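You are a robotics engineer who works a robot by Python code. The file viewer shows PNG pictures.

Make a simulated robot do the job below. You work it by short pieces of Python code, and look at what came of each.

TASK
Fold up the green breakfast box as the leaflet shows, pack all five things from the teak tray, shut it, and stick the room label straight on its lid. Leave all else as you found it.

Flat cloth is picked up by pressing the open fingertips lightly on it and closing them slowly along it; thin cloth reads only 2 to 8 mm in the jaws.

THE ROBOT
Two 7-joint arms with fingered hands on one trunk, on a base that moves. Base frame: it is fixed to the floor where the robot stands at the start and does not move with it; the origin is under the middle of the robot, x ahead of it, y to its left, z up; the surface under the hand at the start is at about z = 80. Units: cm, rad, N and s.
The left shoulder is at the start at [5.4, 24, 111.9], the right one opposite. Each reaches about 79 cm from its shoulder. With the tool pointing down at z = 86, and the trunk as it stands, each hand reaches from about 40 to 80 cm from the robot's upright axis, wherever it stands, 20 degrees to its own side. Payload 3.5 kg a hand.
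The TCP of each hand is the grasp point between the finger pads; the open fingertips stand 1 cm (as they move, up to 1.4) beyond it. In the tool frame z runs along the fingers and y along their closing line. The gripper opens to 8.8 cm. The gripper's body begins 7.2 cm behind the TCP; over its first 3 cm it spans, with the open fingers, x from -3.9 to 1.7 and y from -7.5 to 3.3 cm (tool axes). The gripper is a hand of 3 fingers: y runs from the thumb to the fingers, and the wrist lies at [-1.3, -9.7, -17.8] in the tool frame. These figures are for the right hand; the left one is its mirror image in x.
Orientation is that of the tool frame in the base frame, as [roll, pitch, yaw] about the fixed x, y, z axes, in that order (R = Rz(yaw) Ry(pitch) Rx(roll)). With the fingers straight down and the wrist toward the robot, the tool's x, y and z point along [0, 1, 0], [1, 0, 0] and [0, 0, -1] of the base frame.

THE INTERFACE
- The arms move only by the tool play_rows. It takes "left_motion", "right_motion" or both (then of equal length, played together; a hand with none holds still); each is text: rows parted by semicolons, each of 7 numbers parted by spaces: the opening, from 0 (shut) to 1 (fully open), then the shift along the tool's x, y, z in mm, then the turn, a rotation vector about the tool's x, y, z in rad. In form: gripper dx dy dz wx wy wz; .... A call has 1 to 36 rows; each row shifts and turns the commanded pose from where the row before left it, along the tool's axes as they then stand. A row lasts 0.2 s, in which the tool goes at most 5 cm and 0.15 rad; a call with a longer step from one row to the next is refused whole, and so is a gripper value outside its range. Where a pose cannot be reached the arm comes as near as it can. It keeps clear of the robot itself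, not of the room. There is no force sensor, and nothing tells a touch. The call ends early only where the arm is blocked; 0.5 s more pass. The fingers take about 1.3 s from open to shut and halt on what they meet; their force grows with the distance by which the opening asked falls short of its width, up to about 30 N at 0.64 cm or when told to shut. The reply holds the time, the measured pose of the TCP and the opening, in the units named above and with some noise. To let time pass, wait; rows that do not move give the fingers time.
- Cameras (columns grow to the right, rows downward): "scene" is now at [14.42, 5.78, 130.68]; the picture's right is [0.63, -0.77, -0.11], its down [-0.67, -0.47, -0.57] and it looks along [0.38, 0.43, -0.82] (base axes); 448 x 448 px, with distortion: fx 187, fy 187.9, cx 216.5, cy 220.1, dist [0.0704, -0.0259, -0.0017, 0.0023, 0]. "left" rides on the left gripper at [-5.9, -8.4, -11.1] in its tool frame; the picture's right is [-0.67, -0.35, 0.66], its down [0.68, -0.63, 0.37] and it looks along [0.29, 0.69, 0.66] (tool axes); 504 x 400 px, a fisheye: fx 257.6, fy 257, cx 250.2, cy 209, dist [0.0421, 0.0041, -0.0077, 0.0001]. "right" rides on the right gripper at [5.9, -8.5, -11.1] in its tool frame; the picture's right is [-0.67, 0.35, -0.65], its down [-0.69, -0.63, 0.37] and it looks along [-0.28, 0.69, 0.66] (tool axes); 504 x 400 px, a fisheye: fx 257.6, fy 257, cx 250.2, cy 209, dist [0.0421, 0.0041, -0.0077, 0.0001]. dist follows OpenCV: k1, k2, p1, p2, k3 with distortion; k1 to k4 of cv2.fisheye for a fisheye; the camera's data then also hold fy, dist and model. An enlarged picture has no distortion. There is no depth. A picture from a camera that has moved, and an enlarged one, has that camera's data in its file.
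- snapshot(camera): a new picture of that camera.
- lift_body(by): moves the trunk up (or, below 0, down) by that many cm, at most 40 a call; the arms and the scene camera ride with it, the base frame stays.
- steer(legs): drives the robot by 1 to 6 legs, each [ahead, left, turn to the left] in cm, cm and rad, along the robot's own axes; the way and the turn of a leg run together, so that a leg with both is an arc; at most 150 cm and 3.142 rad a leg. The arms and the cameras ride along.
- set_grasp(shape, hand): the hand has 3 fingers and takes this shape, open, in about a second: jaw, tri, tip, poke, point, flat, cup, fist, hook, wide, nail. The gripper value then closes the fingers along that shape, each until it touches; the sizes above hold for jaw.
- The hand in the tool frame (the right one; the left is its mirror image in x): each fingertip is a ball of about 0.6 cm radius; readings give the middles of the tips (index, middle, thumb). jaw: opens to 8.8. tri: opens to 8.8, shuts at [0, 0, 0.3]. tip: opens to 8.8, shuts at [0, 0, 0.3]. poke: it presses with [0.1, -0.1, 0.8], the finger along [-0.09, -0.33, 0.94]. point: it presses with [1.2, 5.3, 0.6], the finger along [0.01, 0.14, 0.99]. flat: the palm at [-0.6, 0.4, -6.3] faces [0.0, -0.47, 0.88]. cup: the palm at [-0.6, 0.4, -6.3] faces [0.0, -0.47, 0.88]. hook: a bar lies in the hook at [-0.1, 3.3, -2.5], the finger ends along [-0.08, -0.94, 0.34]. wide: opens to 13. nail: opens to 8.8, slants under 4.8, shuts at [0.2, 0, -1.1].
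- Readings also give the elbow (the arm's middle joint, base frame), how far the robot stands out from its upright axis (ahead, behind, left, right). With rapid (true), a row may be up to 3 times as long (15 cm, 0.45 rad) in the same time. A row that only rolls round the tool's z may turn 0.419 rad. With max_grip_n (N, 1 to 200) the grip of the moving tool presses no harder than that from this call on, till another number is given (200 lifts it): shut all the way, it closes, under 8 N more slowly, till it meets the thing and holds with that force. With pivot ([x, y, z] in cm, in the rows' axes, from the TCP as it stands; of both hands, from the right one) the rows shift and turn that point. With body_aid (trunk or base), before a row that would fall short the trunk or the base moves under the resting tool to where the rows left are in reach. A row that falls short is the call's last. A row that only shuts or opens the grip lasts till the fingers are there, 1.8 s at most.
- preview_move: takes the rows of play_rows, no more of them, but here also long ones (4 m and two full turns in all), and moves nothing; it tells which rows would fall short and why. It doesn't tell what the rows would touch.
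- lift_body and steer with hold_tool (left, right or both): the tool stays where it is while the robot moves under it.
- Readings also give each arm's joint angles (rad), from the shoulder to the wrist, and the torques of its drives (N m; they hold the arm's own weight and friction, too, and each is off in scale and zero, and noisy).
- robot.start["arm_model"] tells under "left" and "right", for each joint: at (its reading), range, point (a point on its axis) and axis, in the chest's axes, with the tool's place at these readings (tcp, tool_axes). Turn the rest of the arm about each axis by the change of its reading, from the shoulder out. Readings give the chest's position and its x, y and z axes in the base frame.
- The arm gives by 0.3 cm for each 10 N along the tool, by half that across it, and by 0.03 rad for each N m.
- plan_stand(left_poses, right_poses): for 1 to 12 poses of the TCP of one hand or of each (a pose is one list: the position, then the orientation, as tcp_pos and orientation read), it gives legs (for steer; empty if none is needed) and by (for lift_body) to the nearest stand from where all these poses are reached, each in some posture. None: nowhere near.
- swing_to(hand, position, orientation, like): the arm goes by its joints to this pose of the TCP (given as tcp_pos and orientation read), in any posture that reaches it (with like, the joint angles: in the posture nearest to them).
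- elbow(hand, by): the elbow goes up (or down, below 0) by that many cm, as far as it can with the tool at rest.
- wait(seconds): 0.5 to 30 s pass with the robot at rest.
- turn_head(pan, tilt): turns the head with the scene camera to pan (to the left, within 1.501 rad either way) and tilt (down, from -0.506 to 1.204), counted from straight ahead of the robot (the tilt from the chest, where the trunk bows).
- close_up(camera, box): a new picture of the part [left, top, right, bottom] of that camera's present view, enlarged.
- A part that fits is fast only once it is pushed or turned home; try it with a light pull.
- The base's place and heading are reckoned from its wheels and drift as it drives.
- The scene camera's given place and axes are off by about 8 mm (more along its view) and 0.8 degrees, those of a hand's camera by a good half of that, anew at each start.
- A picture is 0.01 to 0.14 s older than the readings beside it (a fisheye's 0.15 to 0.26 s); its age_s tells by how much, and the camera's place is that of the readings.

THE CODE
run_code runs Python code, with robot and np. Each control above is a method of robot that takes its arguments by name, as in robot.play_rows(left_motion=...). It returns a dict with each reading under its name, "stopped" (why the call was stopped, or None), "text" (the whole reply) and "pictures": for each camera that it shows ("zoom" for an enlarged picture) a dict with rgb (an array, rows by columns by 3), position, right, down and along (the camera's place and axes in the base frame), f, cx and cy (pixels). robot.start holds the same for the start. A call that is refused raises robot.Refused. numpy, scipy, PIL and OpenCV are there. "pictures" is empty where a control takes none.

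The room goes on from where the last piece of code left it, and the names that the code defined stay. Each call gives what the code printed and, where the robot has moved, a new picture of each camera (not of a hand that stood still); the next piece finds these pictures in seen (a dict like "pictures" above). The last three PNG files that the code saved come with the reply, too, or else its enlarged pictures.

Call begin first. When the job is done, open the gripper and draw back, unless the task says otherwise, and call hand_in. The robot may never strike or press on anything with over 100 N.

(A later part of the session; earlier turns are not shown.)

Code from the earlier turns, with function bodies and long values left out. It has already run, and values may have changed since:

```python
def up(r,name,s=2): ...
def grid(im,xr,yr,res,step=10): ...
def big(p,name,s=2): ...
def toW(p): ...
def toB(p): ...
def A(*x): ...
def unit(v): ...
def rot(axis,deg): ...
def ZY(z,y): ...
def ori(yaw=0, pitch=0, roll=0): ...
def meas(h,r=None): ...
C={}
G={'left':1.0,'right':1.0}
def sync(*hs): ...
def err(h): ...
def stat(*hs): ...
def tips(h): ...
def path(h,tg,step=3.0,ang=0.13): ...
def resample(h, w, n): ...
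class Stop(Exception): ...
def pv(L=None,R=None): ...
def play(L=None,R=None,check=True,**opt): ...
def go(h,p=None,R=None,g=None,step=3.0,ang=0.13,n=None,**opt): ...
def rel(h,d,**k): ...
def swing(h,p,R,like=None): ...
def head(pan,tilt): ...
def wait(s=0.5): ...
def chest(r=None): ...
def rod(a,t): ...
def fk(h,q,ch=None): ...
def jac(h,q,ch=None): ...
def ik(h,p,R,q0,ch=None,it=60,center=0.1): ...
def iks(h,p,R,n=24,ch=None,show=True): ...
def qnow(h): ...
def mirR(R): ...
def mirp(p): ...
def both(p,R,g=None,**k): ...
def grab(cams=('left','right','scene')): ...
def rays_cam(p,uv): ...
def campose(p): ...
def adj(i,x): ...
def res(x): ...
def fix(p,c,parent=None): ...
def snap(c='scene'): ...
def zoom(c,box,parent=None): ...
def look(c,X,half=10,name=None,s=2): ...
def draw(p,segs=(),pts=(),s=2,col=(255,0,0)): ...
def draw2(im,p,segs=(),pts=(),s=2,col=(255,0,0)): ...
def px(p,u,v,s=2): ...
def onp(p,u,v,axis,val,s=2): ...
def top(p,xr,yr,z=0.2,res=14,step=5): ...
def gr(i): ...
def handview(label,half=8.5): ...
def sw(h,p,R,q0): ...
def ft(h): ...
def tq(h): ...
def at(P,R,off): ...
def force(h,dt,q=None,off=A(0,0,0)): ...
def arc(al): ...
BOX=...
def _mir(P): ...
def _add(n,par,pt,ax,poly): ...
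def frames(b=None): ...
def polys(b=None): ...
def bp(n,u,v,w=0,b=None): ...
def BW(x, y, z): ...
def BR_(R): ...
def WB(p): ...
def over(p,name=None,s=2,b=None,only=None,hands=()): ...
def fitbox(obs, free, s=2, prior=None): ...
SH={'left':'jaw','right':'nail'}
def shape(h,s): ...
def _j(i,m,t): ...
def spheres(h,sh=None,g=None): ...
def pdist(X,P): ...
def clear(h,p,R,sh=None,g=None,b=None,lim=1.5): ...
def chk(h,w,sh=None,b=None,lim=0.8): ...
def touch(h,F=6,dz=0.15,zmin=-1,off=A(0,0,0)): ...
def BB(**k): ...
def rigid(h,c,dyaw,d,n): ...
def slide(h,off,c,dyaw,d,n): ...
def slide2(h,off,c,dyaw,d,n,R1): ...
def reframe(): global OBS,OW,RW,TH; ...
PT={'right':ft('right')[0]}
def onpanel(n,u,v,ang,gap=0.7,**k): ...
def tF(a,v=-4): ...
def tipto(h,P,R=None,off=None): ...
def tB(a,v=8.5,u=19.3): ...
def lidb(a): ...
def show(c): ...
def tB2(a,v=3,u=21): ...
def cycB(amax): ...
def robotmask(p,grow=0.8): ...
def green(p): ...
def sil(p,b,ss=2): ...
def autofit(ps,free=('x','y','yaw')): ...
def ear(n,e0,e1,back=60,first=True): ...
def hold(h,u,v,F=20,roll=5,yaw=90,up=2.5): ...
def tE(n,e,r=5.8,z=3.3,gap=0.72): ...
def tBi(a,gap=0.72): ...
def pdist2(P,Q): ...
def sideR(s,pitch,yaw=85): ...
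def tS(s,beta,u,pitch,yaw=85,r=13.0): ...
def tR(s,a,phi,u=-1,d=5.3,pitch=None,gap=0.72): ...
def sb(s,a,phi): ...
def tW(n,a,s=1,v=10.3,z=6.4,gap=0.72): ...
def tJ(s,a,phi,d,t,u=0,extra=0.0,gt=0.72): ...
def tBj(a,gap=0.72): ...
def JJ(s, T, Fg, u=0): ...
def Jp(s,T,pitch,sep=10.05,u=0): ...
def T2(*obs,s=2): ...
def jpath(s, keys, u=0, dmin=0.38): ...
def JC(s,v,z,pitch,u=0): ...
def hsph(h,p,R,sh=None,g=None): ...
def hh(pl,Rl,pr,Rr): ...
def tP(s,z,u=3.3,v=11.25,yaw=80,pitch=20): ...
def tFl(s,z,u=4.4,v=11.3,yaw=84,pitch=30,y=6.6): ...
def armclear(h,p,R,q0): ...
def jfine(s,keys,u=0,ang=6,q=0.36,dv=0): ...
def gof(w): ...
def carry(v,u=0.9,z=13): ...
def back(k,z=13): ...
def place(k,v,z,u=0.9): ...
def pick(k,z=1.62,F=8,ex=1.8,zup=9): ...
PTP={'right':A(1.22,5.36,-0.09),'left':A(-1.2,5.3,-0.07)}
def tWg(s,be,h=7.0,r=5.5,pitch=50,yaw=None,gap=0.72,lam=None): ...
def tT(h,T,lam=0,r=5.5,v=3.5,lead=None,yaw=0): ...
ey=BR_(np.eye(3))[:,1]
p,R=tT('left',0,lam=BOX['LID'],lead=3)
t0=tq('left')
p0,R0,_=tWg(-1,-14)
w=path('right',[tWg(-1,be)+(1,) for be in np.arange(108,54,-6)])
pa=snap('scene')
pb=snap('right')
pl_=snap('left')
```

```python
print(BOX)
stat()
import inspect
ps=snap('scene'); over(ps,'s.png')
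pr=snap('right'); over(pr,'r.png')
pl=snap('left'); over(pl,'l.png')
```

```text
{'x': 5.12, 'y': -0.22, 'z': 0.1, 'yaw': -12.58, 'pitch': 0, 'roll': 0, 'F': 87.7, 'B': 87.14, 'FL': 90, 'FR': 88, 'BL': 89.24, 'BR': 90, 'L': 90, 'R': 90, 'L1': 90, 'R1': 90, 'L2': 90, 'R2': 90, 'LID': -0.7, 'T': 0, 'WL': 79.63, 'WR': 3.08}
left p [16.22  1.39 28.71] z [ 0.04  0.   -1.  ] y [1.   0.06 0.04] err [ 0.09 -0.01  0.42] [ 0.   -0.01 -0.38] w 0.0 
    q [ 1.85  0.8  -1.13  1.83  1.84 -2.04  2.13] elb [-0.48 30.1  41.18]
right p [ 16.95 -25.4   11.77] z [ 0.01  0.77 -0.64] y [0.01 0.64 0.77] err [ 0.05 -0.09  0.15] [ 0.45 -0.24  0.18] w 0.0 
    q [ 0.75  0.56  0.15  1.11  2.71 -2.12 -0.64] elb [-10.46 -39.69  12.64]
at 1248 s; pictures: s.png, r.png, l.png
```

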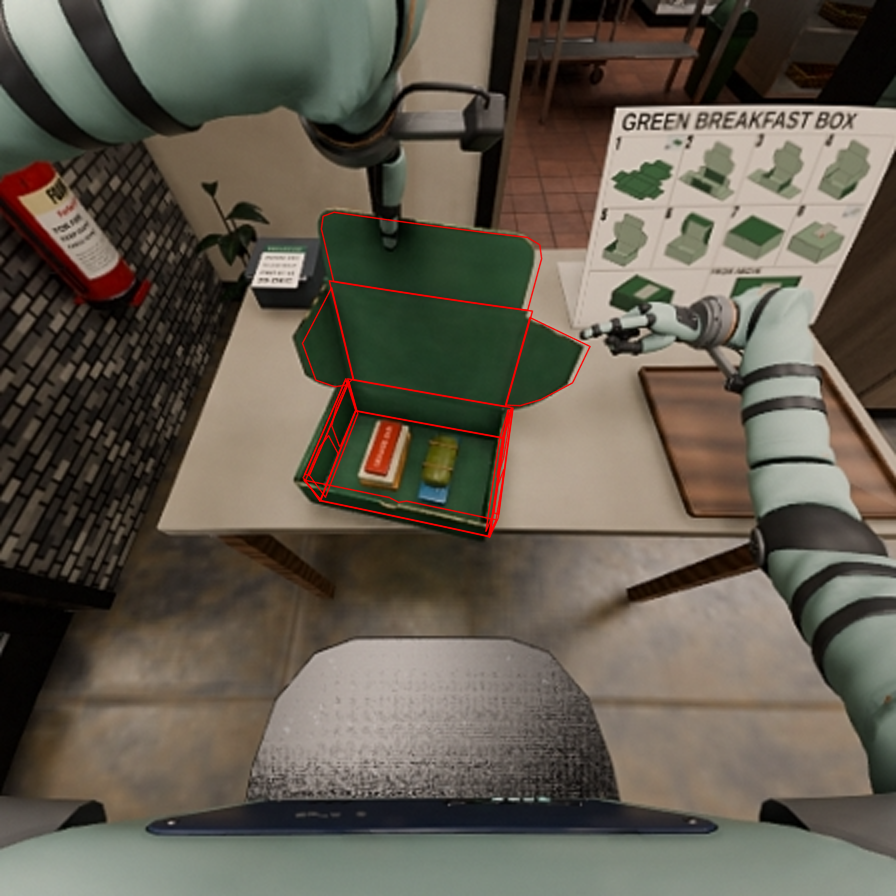

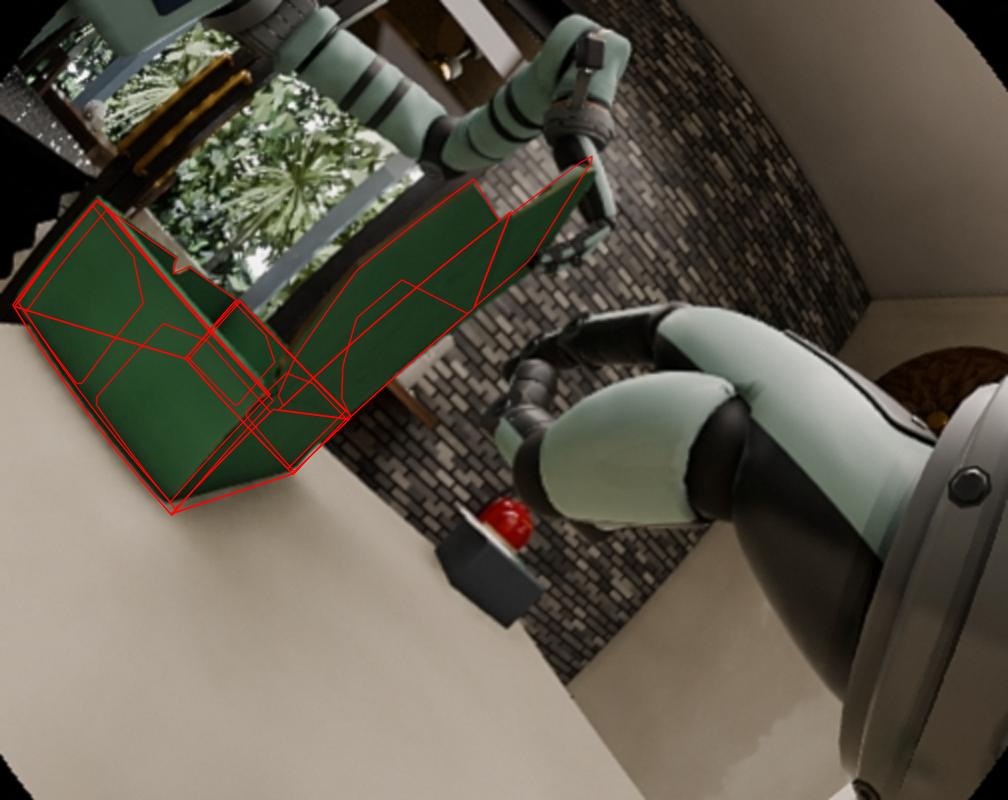

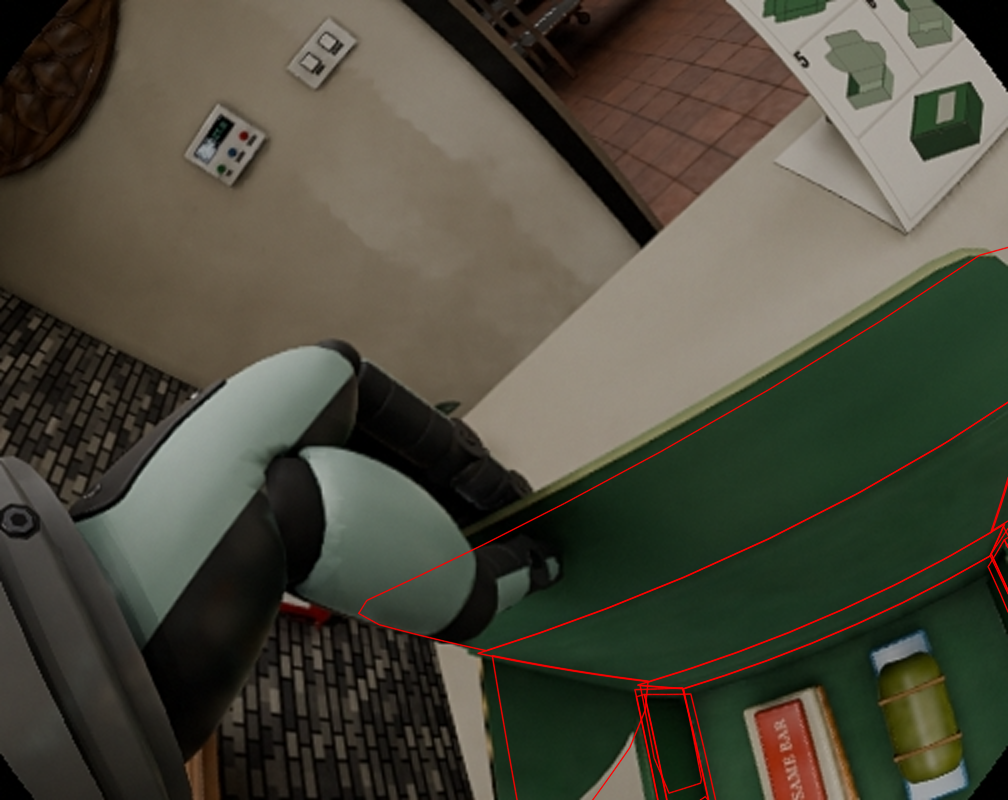

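```python
z1=look('scene',BW(0,0,8),22,'z1.png')
z2=look('scene',A([36,-48,15]),24,'z2.png')
import copy
B0=dict(BOX)
print(autofit([ps,pr,pl],free=('x','y','yaw')))
print(BOX)
over(z1,'z3.png')
```

```text
fit {'x': 4.99, 'y': -0.08, 'yaw': -12.26}
None
{'x': 4.99, 'y': -0.08, 'z': 0.1, 'yaw': -12.26, 'pitch': 0, 'roll': 0, 'F': 87.7, 'B': 87.14, 'FL': 90, 'FR': 88, 'BL': 89.24, 'BR': 90, 'L': 90, 'R': 90, 'L1': 90, 'R1': 90, 'L2': 90, 'R2': 90, 'LID': -0.7, 'T': 0, 'WL': 79.63, 'WR': 3.08}
at 1248 s; pictures: z1.png, z2.png, z3.png
```

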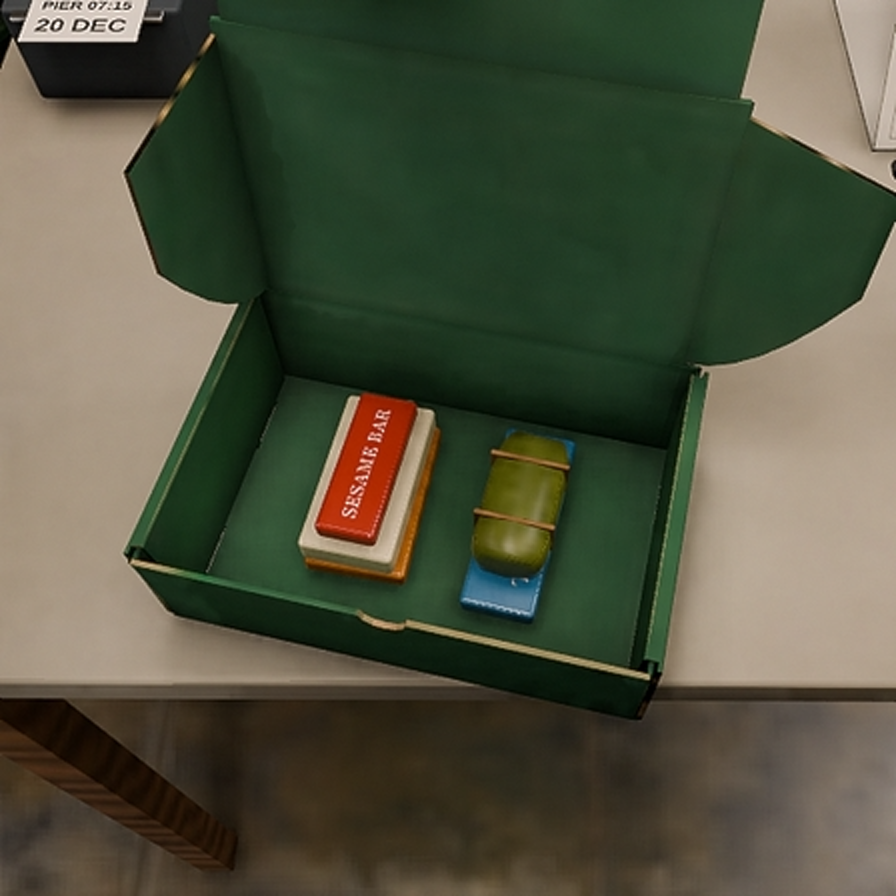

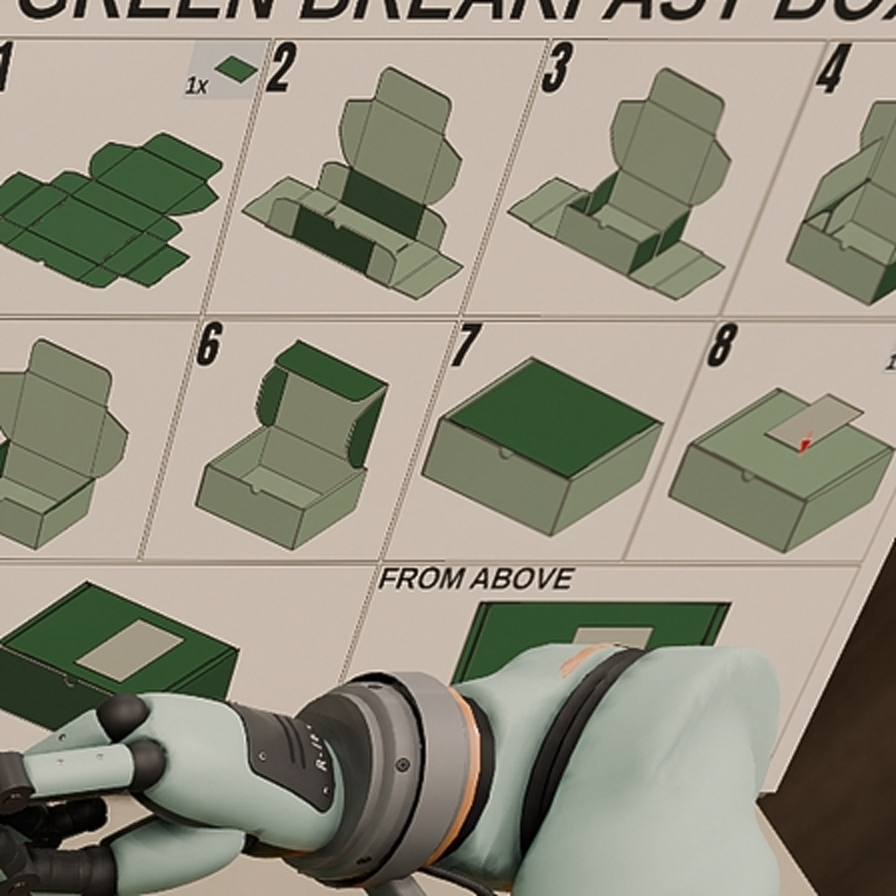

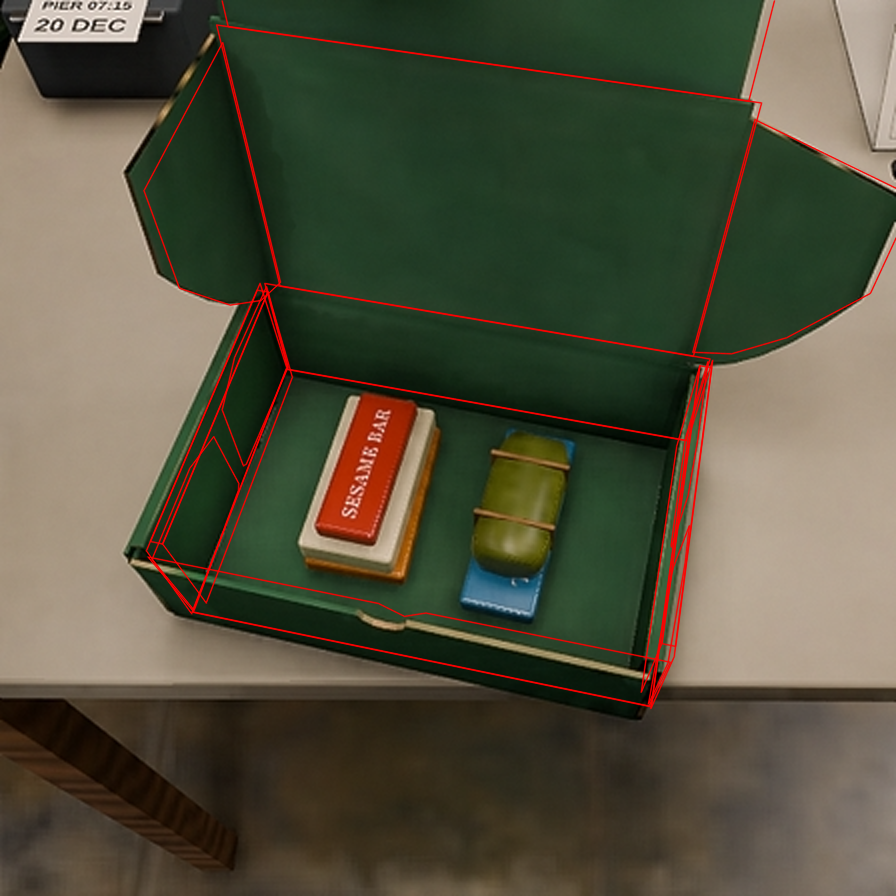

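```python
BOX.update(x=4.5,y=0.7,yaw=-13)
autofit([z1],free=('x','y','yaw'))
autofit([z1],free=('WL','WR','LID','B','F'))
print(BOX)
over(z1,'z3.png'); over(pr,'r.png'); over(pl,'l.png')
```

```text
fit {'x': 4.68, 'y': 0.59, 'yaw': -13.04}
fit {'WL': 78.16, 'WR': 5.32, 'LID': -1.79, 'B': 86.04, 'F': 92.14}
{'x': 4.68, 'y': 0.59, 'z': 0.1, 'yaw': -13.04, 'pitch': 0, 'roll': 0, 'F': 92.14, 'B': 86.04, 'FL': 90, 'FR': 88, 'BL': 89.24, 'BR': 90, 'L': 90, 'R': 90, 'L1': 90, 'R1': 90, 'L2': 90, 'R2': 90, 'LID': -1.79, 'T': 0, 'WL': 78.16, 'WR': 5.32}
at 1248 s; pictures: z3.png, r.png, l.png
```

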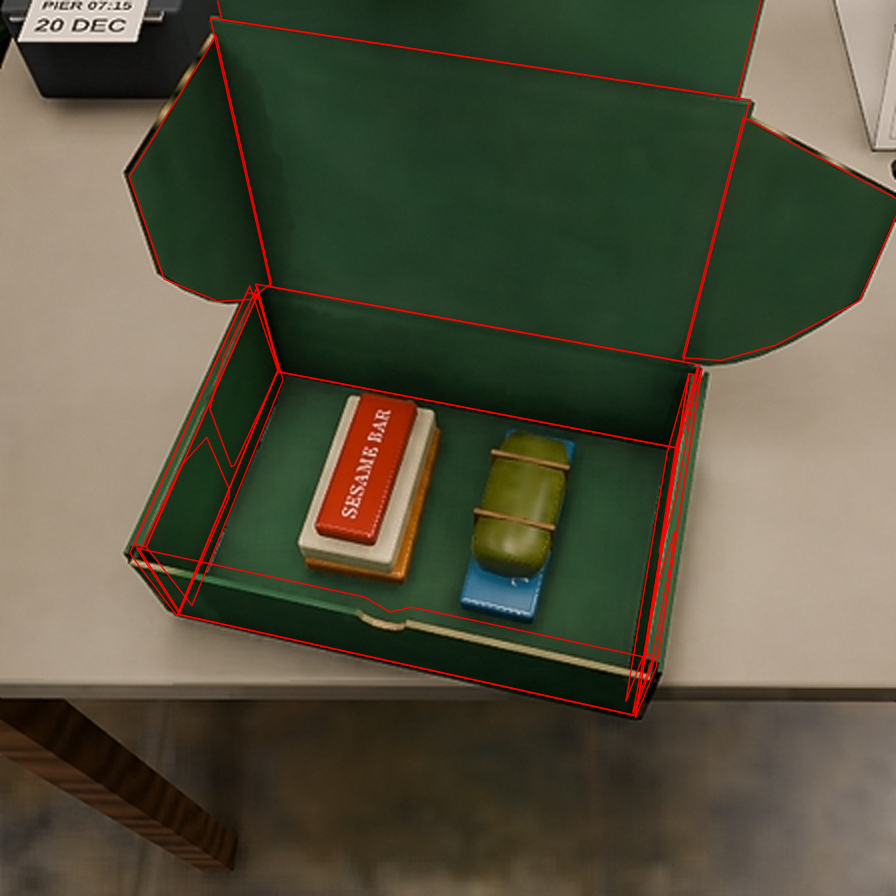

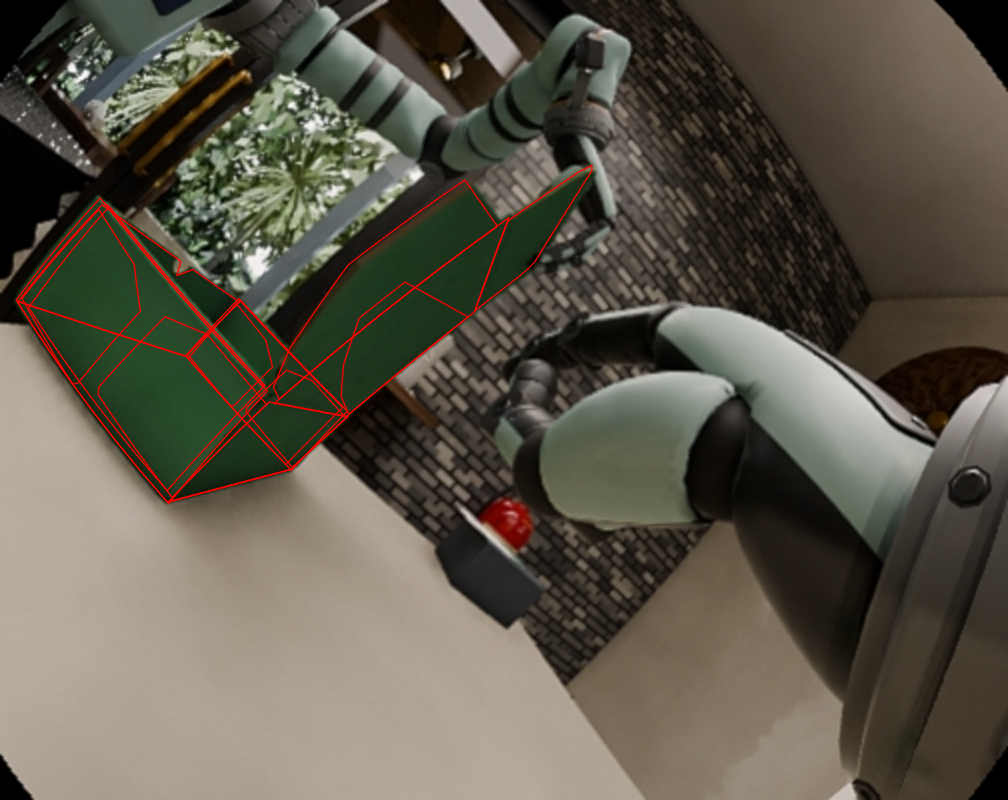

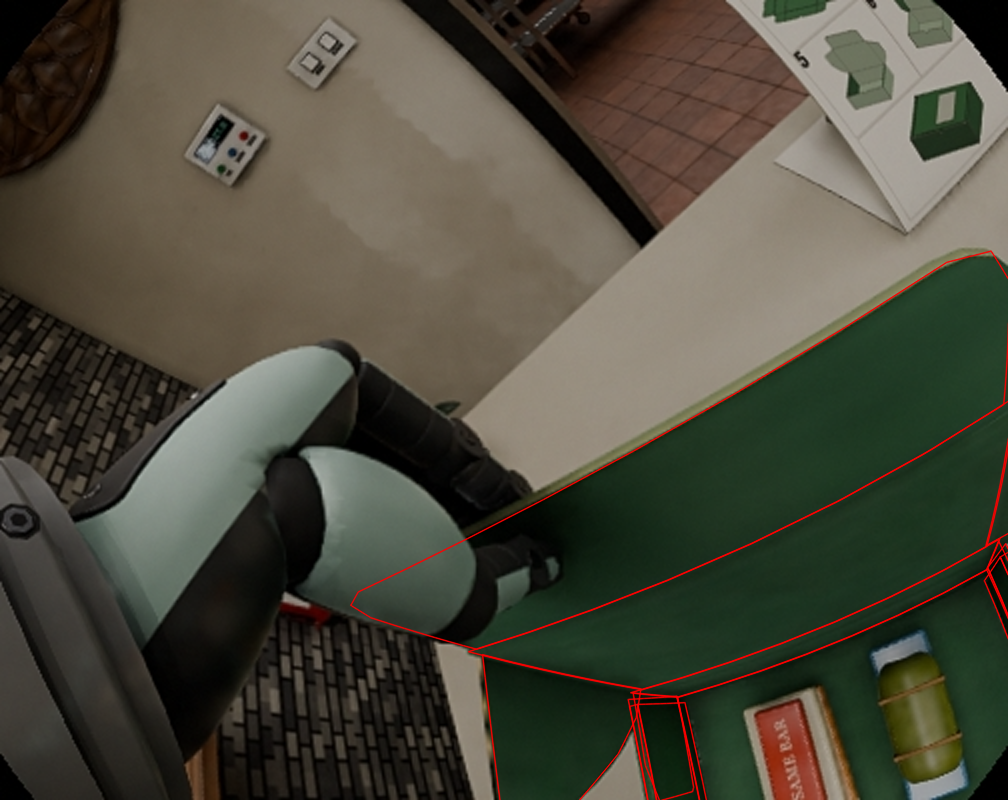

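```python
BOX['F']=87.5
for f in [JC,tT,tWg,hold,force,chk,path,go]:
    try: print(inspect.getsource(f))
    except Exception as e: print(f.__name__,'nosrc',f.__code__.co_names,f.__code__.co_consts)
np.set_printoptions(precision=2,suppress=True)
for pit in (0,30,50):
    p,R=JC(-1,12,7,pit,0); print(pit,WB(p),R.T)
print(WB(C['left'][0]),C['left'][1].T,G,SH)
p,R=tT('left',0,0,5.5,3.5); print(WB(p),R.T)
print(PT,PTP)
```

```text
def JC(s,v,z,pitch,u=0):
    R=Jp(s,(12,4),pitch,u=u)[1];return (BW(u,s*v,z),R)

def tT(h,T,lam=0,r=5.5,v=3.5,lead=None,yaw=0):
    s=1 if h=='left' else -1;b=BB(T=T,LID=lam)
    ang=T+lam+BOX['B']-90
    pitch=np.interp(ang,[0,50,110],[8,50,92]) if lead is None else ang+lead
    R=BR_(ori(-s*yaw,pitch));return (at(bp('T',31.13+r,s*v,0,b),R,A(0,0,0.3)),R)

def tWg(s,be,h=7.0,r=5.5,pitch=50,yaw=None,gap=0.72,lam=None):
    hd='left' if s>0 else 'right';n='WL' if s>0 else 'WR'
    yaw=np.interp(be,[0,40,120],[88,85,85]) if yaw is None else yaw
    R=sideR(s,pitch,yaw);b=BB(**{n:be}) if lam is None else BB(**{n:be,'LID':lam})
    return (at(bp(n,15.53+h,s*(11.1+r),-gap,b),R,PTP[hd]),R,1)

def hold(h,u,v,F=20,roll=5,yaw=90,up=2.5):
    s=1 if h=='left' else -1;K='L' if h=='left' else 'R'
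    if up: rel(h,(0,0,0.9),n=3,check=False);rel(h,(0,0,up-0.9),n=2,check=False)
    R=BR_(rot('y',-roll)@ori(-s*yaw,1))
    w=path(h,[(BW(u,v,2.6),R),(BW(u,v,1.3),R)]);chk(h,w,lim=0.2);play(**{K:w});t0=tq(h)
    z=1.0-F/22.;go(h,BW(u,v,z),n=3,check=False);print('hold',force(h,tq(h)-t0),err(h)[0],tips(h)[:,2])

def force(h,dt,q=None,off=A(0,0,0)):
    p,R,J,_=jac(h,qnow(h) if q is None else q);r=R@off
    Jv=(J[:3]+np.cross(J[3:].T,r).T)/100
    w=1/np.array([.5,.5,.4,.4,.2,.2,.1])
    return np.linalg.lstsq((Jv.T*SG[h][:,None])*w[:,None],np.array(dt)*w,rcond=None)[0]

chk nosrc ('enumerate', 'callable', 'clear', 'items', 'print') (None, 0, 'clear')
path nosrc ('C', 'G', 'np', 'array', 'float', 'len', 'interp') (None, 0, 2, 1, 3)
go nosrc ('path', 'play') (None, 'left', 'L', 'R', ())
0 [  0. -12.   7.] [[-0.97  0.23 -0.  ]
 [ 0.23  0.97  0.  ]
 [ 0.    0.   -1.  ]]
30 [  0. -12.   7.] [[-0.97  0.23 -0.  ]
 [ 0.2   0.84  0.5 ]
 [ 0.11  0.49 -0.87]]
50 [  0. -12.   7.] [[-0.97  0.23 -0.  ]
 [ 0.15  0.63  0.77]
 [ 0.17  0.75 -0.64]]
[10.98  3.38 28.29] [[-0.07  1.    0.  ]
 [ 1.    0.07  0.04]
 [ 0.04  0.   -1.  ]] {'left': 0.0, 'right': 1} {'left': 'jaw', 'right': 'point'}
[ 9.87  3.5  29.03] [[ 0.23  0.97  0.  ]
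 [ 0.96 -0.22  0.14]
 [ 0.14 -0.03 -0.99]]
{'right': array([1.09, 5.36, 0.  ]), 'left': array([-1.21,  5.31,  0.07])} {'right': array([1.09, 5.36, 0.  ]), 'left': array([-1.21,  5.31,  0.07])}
at 1248 s; pictures: none, as the robot has not moved
```

```python
rel('left',(0,0,0.45),n=2,check=False)
rel('right',(-3,-7,2),n=3)
shape('right','jaw')
pa,Ra=JC(-1,12,11.5,35,-2.5)
w=path('right',[(A([4,-27,15]),Ra,0.4),(pa,Ra,0.4)])
chk('right',w)
play(R=w)
pb,Rb=JC(-1,12,6.4,35,-2.5)
w=path('right',[(pb,Rb,0.4,3)]);chk('right',w,lim=0.3)
stat()
look('scene',BW(0,-8,8),14,'z1.png')
```

```text
NOTE ['right hand out of reach, approached as far as the arm can: row 3 (row 3: joint 5 at its end (1 is at the shoulder); short by 0.7 cm and 0.0 rad)']
clear right {}
Traceback (most recent call last):
  File "code176", line 7, in <module>
    play(R=w)
    ~~~~^^^^^
  File "code3", line 9, in relrows
    d=R.T@(q-p)*10; w=Rot.from_matrix(R.T@Q).as_rotvec()
      ~~~^^~~~~
ValueError: matmul: Input operand 1 has a mismatch in its core dimension 0, with gufunc signature (n?,k),(k,m?)->(n?,m?) (size 1 is different from 3)
at 1250 s; pictures: scene, right
```

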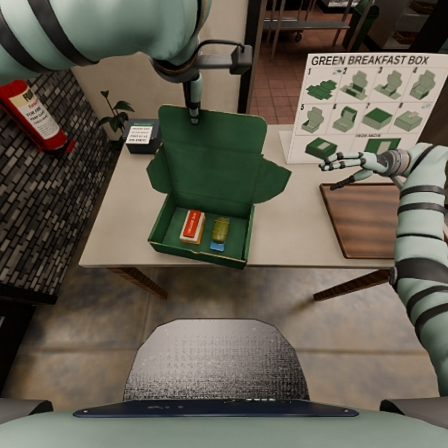

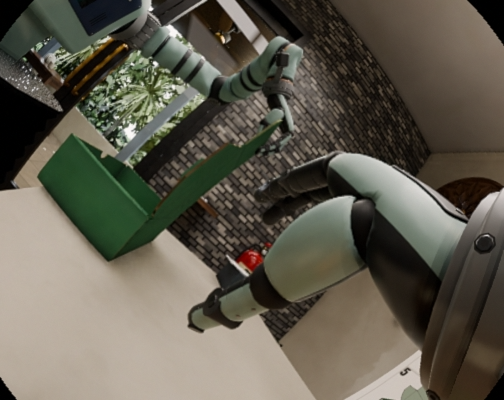

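```python
sync(); stat()
pa,Ra=JC(-1,12,11.5,35,-2.5)
print(ik('right',pa,Ra,A(0.9,0.75,-0.8,1.9,1.8,-1.4,-0.3))[:3])
w=path('right',[(A(4,-27,15),Ra,0.4),(pa,Ra,0.4)])
chk('right',w)
play(R=w)
pb,Rb=JC(-1,12,6.4,35,-2.5)
w=path('right',[(pb,Rb,0.4,3)]);chk('right',w,lim=0.3)
stat()
look('scene',BW(0,-8,8),14,'z1.png')
```

```text
left p [16.26  1.49 28.76] z [ 0.04  0.   -1.  ] y [1.   0.06 0.04] err [0. 0. 0.] [0. 0. 0.] w 0.0 
    q [ 1.86  0.81 -1.13  1.83  1.85 -2.04  2.13] elb [-0.47 30.06 41.46]
right p [ 14.14 -31.79  13.57] z [ 0.01  0.77 -0.64] y [0.01 0.64 0.77] err [0. 0. 0.] [0. 0. 0.] w 7.97 
    q [ 0.71  0.61  0.33  1.13  2.88 -2.4  -0.4 ] elb [-11.75 -41.76  12.82]
(array([ 0.33,  0.89, -0.34,  2.32,  1.81, -0.92, -0.35]), np.float64(2.2526027457914702e-14), np.float64(0.1895532867434193))
clear right {}
clear right {}
left p [16.24  1.51 28.72] z [ 0.04 -0.   -1.  ] y [1.   0.06 0.04] err [-0.01  0.02 -0.04] [-0.06  0.11 -0.11] w 0.0 
    q [ 1.86  0.81 -1.13  1.83  1.84 -2.04  2.13] elb [-0.2  29.92 41.17]
right p [ -0.17 -10.5   11.26] z [ 0.13  0.55 -0.82] y [0.19 0.8  0.57] err [ 0.29  0.04 -0.24] [-0.27  0.18 -0.34] w 3.45 
    q [ 0.24  0.21  0.04  2.31  1.88 -1.81 -0.13] elb [-25.05 -32.47   2.6 ]
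at 1256 s; pictures: scene, right, z1.png
```

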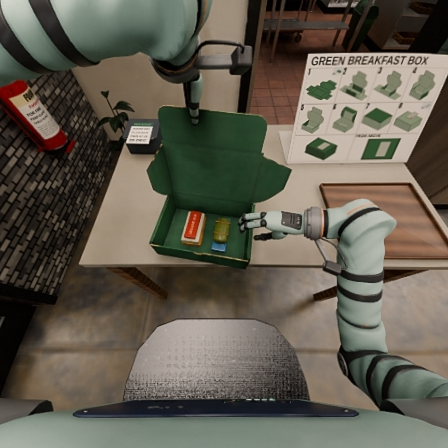

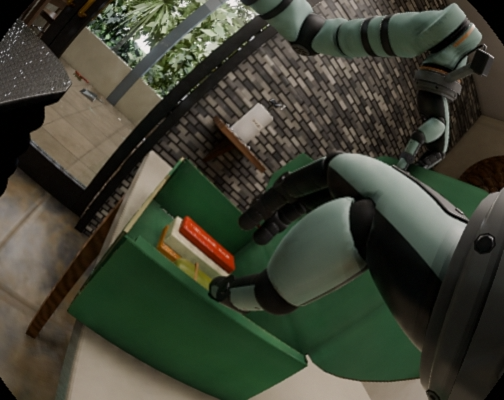

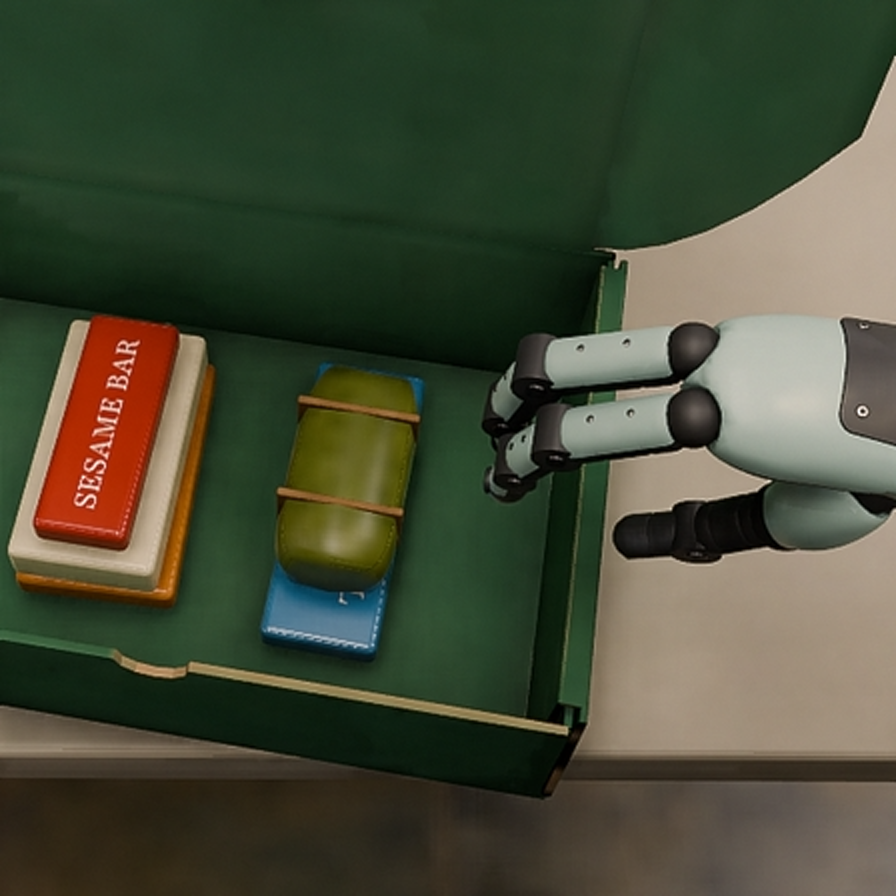

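```python
sync()
go('right',pb,Rb,0.4,n=3)
go('right',g=0,n=1,max_grip_n=12,check=False)
wait(1.0)
stat()
# rigid motion of both hands
def moveBox(x,y,yaw,n=8,hands=('left','right')):
    b0=dict(BOX); W={}
    for h in hands:
        p0,R0=C[h]; tg=[]
        for k in range(1,n+1):
            f=k/n; dy=(yaw-b0['yaw'])*f
            c0=A(b0['x'],b0['y'],0); c1=c0+f*(A(x,y,0)-c0)
            Q=rot('z',dy); tg.append((c1+Q@(p0-c0),Q@R0,G[h],1))
        W[h]=path(h,tg)
    play(L=W.get('left'),R=W.get('right'))
    BOX.update(x=x,y=y,yaw=yaw)
moveBox(8.0,-1.0,-2,n=10)
stat()
z1=look('scene',BW(0,0,12),24,'z1.png');autofit([z1],free=('x','y','yaw'));over(z1,'z1.png')
```

```text
left p [16.27  1.49 28.72] z [ 0.04  0.   -1.  ] y [1.   0.06 0.04] err [ 0.02 -0.02  0.  ] [0.11 0.01 0.  ] w 0.0 
    q [ 1.86  0.81 -1.13  1.83  1.84 -2.04  2.13] elb [-0.2  29.92 41.17]
right p [ -0.49 -10.48   6.3 ] z [ 0.13  0.56 -0.82] y [0.18 0.8  0.57] err [-0.03  0.06 -0.1 ] [-0.28 -0.11  0.23] w 0.63 
    q [ 0.13  0.22 -0.01  2.22  1.84 -1.7  -0.36] elb [-28.67 -32.82   2.05]
left p [19.01  2.08 28.63] z [ 0.04  0.01 -1.  ] y [0.97 0.25 0.04] err [-0.16 -0.04 -0.09] [ 0.2  -0.07  0.13] w 0.0 
    q [ 1.92  0.75 -1.22  1.68  1.88 -2.09  2.26] elb [-0.24 27.94 42.29]
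right p [  4.97 -12.84   6.46] z [ 0.02  0.57 -0.82] y [0.03 0.82 0.57] err [-0.11  0.06  0.06] [-0.13 -0.05  0.19] w 0.63 
    q [ 0.38  0.38 -0.01  1.9   2.14 -1.78 -0.47] elb [-20.57 -36.54   4.81]
fit {'x': 7.86, 'y': -1.37, 'yaw': 0.89}
at 1263 s; pictures: scene, right, left, z1.png
```

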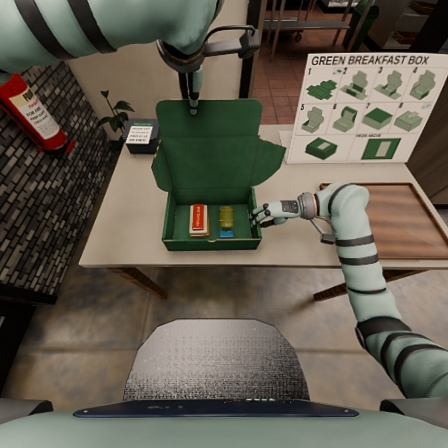

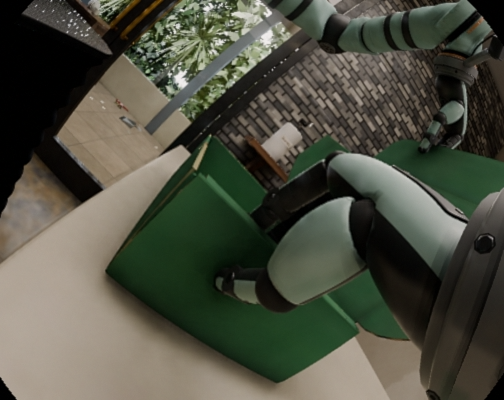

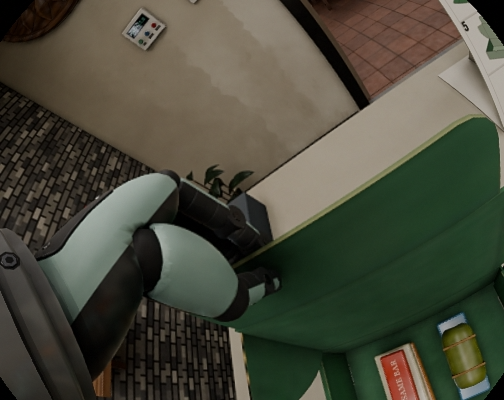

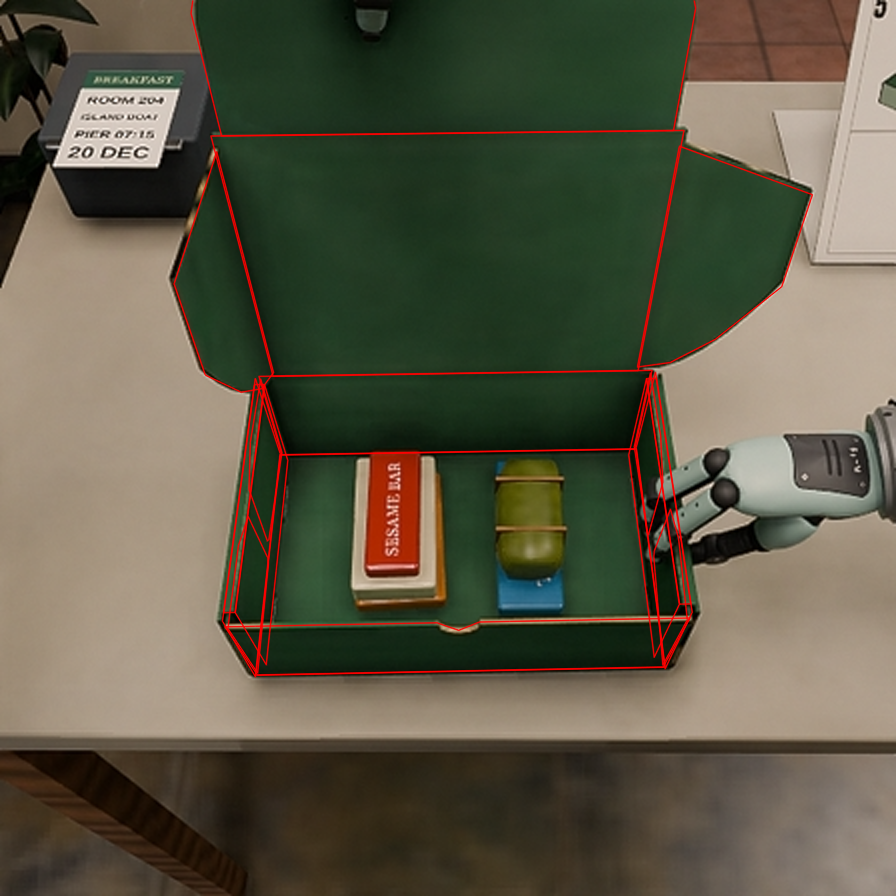

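```python
print(robot.start['arm_model']['left'] if False else [j['range'] for j in robot.start['arm_model']['left']['joints']] if 'joints' in robot.start['arm_model']['left'] else robot.start['arm_model']['left'].keys())
for v in (0,-3,-5,-6.5):
  for lead in (8,3,15):
    p,R=tT('left',0,BOX['LID'],5.5,v,lead=lead+4); print(v,lead,ik('left',p,R,qnow('left'))[:3])
```

```text
dict_keys(['at', 'range', 'point', 'axis', 'slides', 'tcp', 'tool_axes'])
0 8 (array([ 2.03,  0.78, -1.38,  1.74,  1.73, -1.73,  2.  ]), np.float64(2.88768234536345e-14), np.float64(0.773534701891025))
0 3 (array([ 2.04,  0.76, -1.38,  1.66,  1.83, -1.73,  1.93]), np.float64(1.8271467151697575e-14), np.float64(0.8485706513189575))
0 15 (array([ 2.01,  0.79, -1.38,  1.84,  1.59, -1.77,  2.11]), np.float64(3.632969913617891e-14), np.float64(0.6782018648936314))
-3 8 (array([ 2.05,  0.68, -1.39,  1.66,  1.74, -1.74,  2.02]), np.float64(1.5105696008189452e-14), np.float64(0.8521542092255805))
-3 3 (array([ 2.06,  0.67, -1.38,  1.59,  1.83, -1.75,  1.95]), np.float64(4.613419378730023e-14), np.float64(0.9119560238205713))
-3 15 (array([ 2.03,  0.69, -1.39,  1.76,  1.61, -1.78,  2.13]), np.float64(4.519662944974671e-14), np.float64(0.7566401826528659))
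-5 8 (array([ 2.06,  0.62, -1.38,  1.6 ,  1.74, -1.75,  2.03]), np.float64(2.718617356431281e-14), np.float64(0.9028439679711955))
-5 3 (array([ 2.06,  0.61, -1.37,  1.53,  1.83, -1.76,  1.96]), np.float64(3.0708141542046424e-14), np.float64(0.9026212417776911))
-5 15 (array([ 2.05,  0.63, -1.39,  1.7 ,  1.61, -1.79,  2.14]), np.float64(2.967130938168639e-14), np.float64(0.8147340839630244))
-6.5 8 (array([ 2.07,  0.57, -1.38,  1.56,  1.74, -1.76,  2.03]), np.float64(2.277754127004085e-14), np.float64(0.8959013346925224))
-6.5 3 (array([ 2.07,  0.56, -1.36,  1.48,  1.83, -1.77,  1.96]), np.float64(1.6812427914807463e-14), np.float64(0.8971050694311509))
-6.5 15 (array([ 2.06,  0.58, -1.39,  1.65,  1.61, -1.79,  2.14]), np.float64(1.9113134779797857e-14), np.float64(0.8615012962057771))
at 1263 s; pictures: none, as the robot has not moved
```

```python
go('left',g=0.35,n=1,check=False); wait(0.5)
rel('left',(0,0,3.6),n=3,check=False)
z1=look('scene',BW(4,0,17),26,'z1.png');autofit([z1],free=('x','y','yaw'));autofit([z1],free=('LID','B','T'));print(BOX)
p,R=tT('left',0,BOX['LID'],5.5,-6.0,lead=10)
go('left',p+A(0,0,3.6),R,0.35)
stat()
over(snap('left'),'l.png',hands=())
z1=look('scene',BW(4,0,17),26,'z1.png');over(z1,'z1.png')
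```

```text
fit {'x': 7.86, 'y': -1.37, 'yaw': 0.87}
fit {'LID': -0.5, 'B': 85.37, 'T': 2.83}
{'x': 7.86, 'y': -1.37, 'z': 0.1, 'yaw': 0.87, 'pitch': 0, 'roll': 0, 'F': 87.5, 'B': 85.37, 'FL': 90, 'FR': 88, 'BL': 89.24, 'BR': 90, 'L': 90, 'R': 90, 'L1': 90, 'R1': 90, 'L2': 90, 'R2': 90, 'LID': -0.5, 'T': 2.83, 'WL': 78.16, 'WR': 5.32}
left p [18.18 -7.26 32.58] z [ 0.09  0.01 -1.  ] y [1.   0.03 0.09] err [-0.18 -0.04 -0.01] [ 0.18 -0.43  0.68] w 3.01 
    q [ 2.    0.53 -1.14  1.5   1.81 -2.05  2.05] elb [ 0.64 20.96 43.38]
right p [  4.95 -12.86   6.45] z [ 0.02  0.57 -0.82] y [0.02 0.82 0.57] err [-0.13  0.05  0.05] [-0.2  -0.22  0.13] w 0.54 
    q [ 0.38  0.38 -0.01  1.9   2.14 -1.78 -0.46] elb [-20.65 -36.61   4.37]
at 1268 s; pictures: scene, left, l.png, z1.png
```

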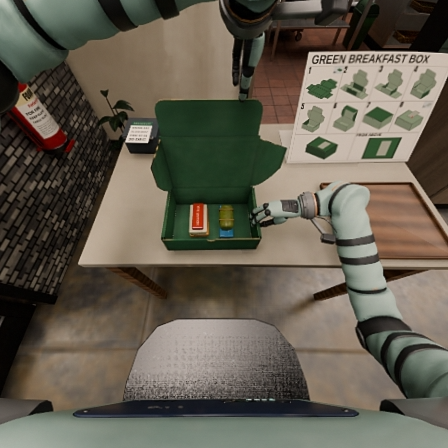

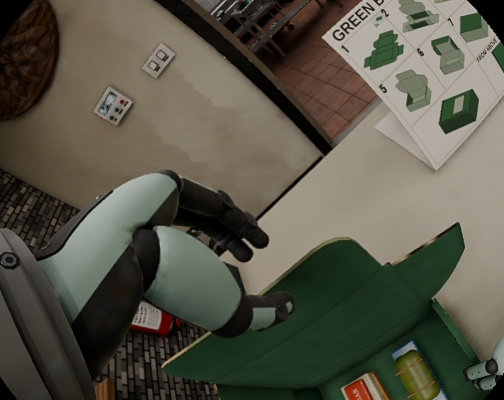

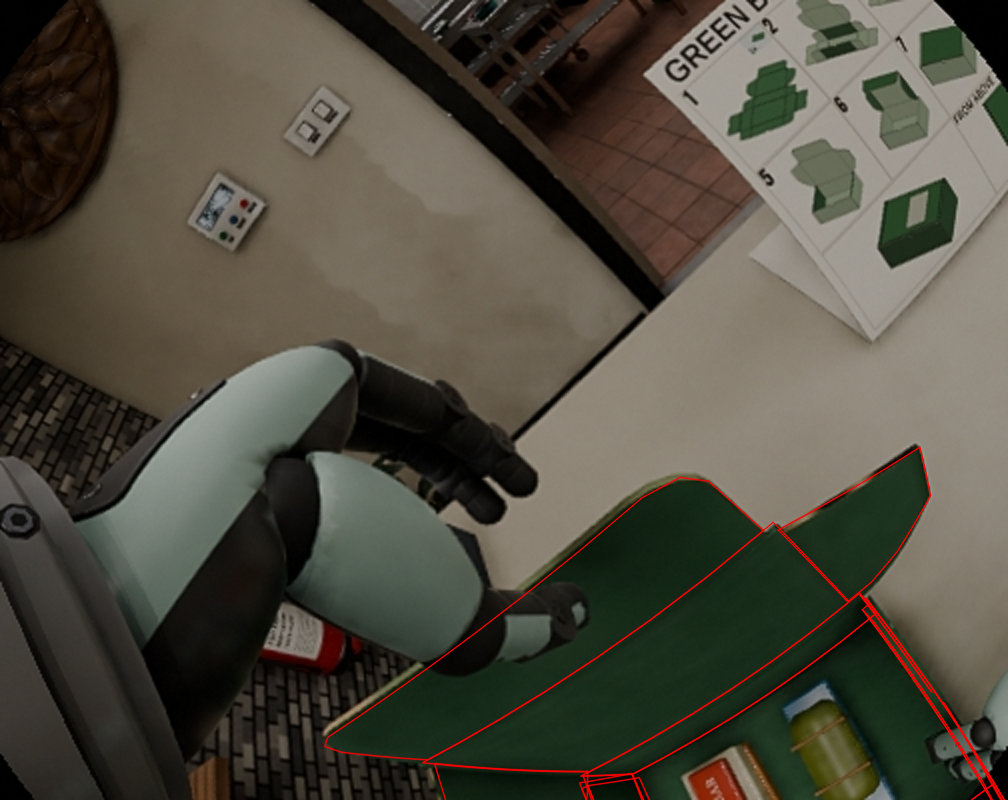

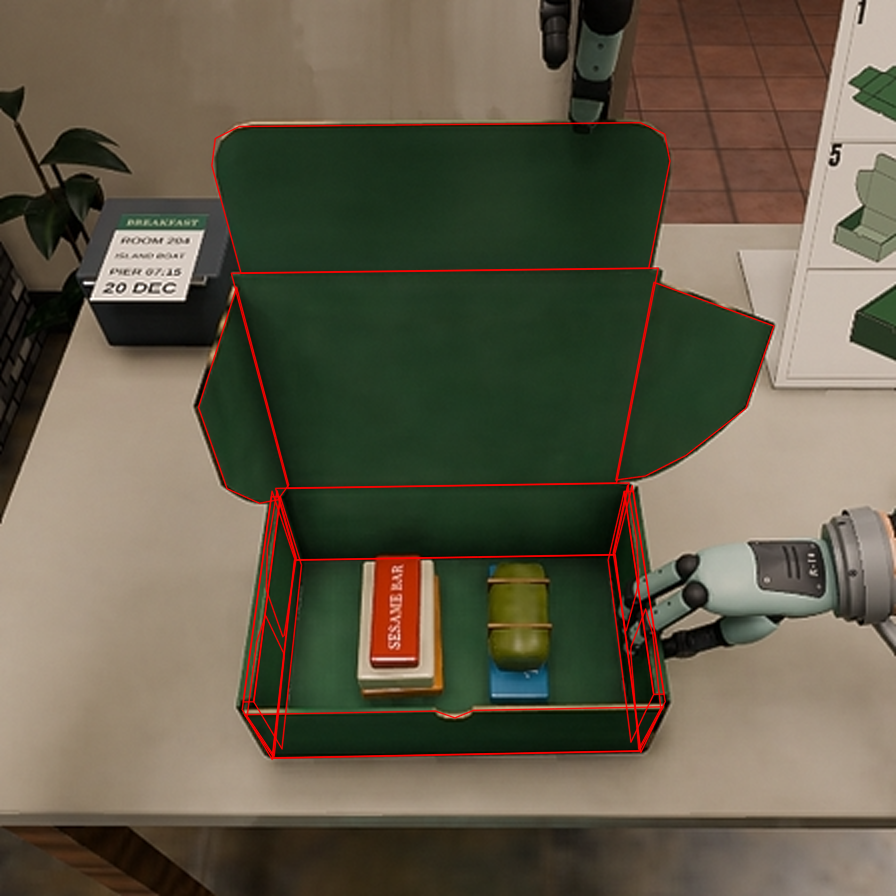

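```python
go('left',p,R,0.35,n=3,check=False)
go('left',g=0,n=1,max_grip_n=28,check=False);wait(1.0)
go('right',g=0.4,n=1,max_grip_n=200,check=False);wait(0.5)
rel('right',(0,-2,5),n=3,check=False)
w=path('right',[(A(7,-28,14),C['right'][1],0.4)]);chk('right',w);play(R=w)
shape('right','point')
for be in (-12,0,30,60,90,115):
    pp,RR,_=tWg(-1,be); print(be,pp,ik('right',pp,RR,qnow('right'))[:3],clear('right',pp,RR,'point',1,BB(WR=max(be,0))))
stat();t0=tq('left')
```

```text
clear right {}
-12 [ 20.14 -21.    10.38] (array([ 0.88,  0.39,  0.28,  0.96,  2.48, -2.18, -0.65]), np.float64(3.225205897791258e-14), np.float64(0.3784476486462083)) {'WR:idx': 1.1, 'WR:thumb': 1.4}
0 [ 19.02 -21.28  10.48] (array([ 0.83,  0.41,  0.25,  1.04,  2.51, -2.15, -0.64]), np.float64(3.607872041506781e-14), np.float64(0.34796832293739843)) {'WR:idx': 0.0, 'WR:thumb': 1.3}
30 [ 16.04 -20.99  10.73] (array([ 0.68,  0.42,  0.21,  1.29,  2.5 , -2.01, -0.62]), np.float64(1.756487245035344e-14), np.float64(0.3629164296161709)) {'WR:idx': 0.1}
60 [ 13.7  -19.28  10.93] (array([ 0.59,  0.41,  0.17,  1.46,  2.46, -1.9 , -0.61]), np.float64(3.152830661231514e-14), np.float64(0.4047320812011619)) {'WR:idx': 0.1}
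90 [ 12.57 -16.65  11.03] (array([ 0.56,  0.38,  0.13,  1.55,  2.39, -1.81, -0.61]), np.float64(4.916146841583392e-14), np.float64(0.46762759830136336)) {'WR:idx': 0.0}
115 [ 12.74 -14.25  11.01] (array([ 0.57,  0.35,  0.09,  1.56,  2.33, -1.76, -0.62]), np.float64(2.686500219542771e-14), np.float64(0.5288694160825123)) {'WR:idx': 0.0}
left p [18.34 -7.28 29.05] z [ 0.09  0.01 -1.  ] y [1.   0.03 0.09] err [-0.01 -0.07  0.06] [ 0.23 -0.2   0.68] w 0.02 
    q [ 1.92  0.53 -1.15  1.56  1.73 -2.02  2.08] elb [ 1.18 21.56 40.74]
right p [  6.96 -27.86  14.26] z [ 0.02  0.58 -0.82] y [0.02 0.82 0.58] err [-0.04  0.14  0.26] [ 0.15 -0.18  0.13] w 0.0 
    q [ 0.44  0.76  0.19  1.73  2.65 -1.97 -0.42] elb [-19.23 -46.11  11.68]
at 1278 s; pictures: scene, right, left
```

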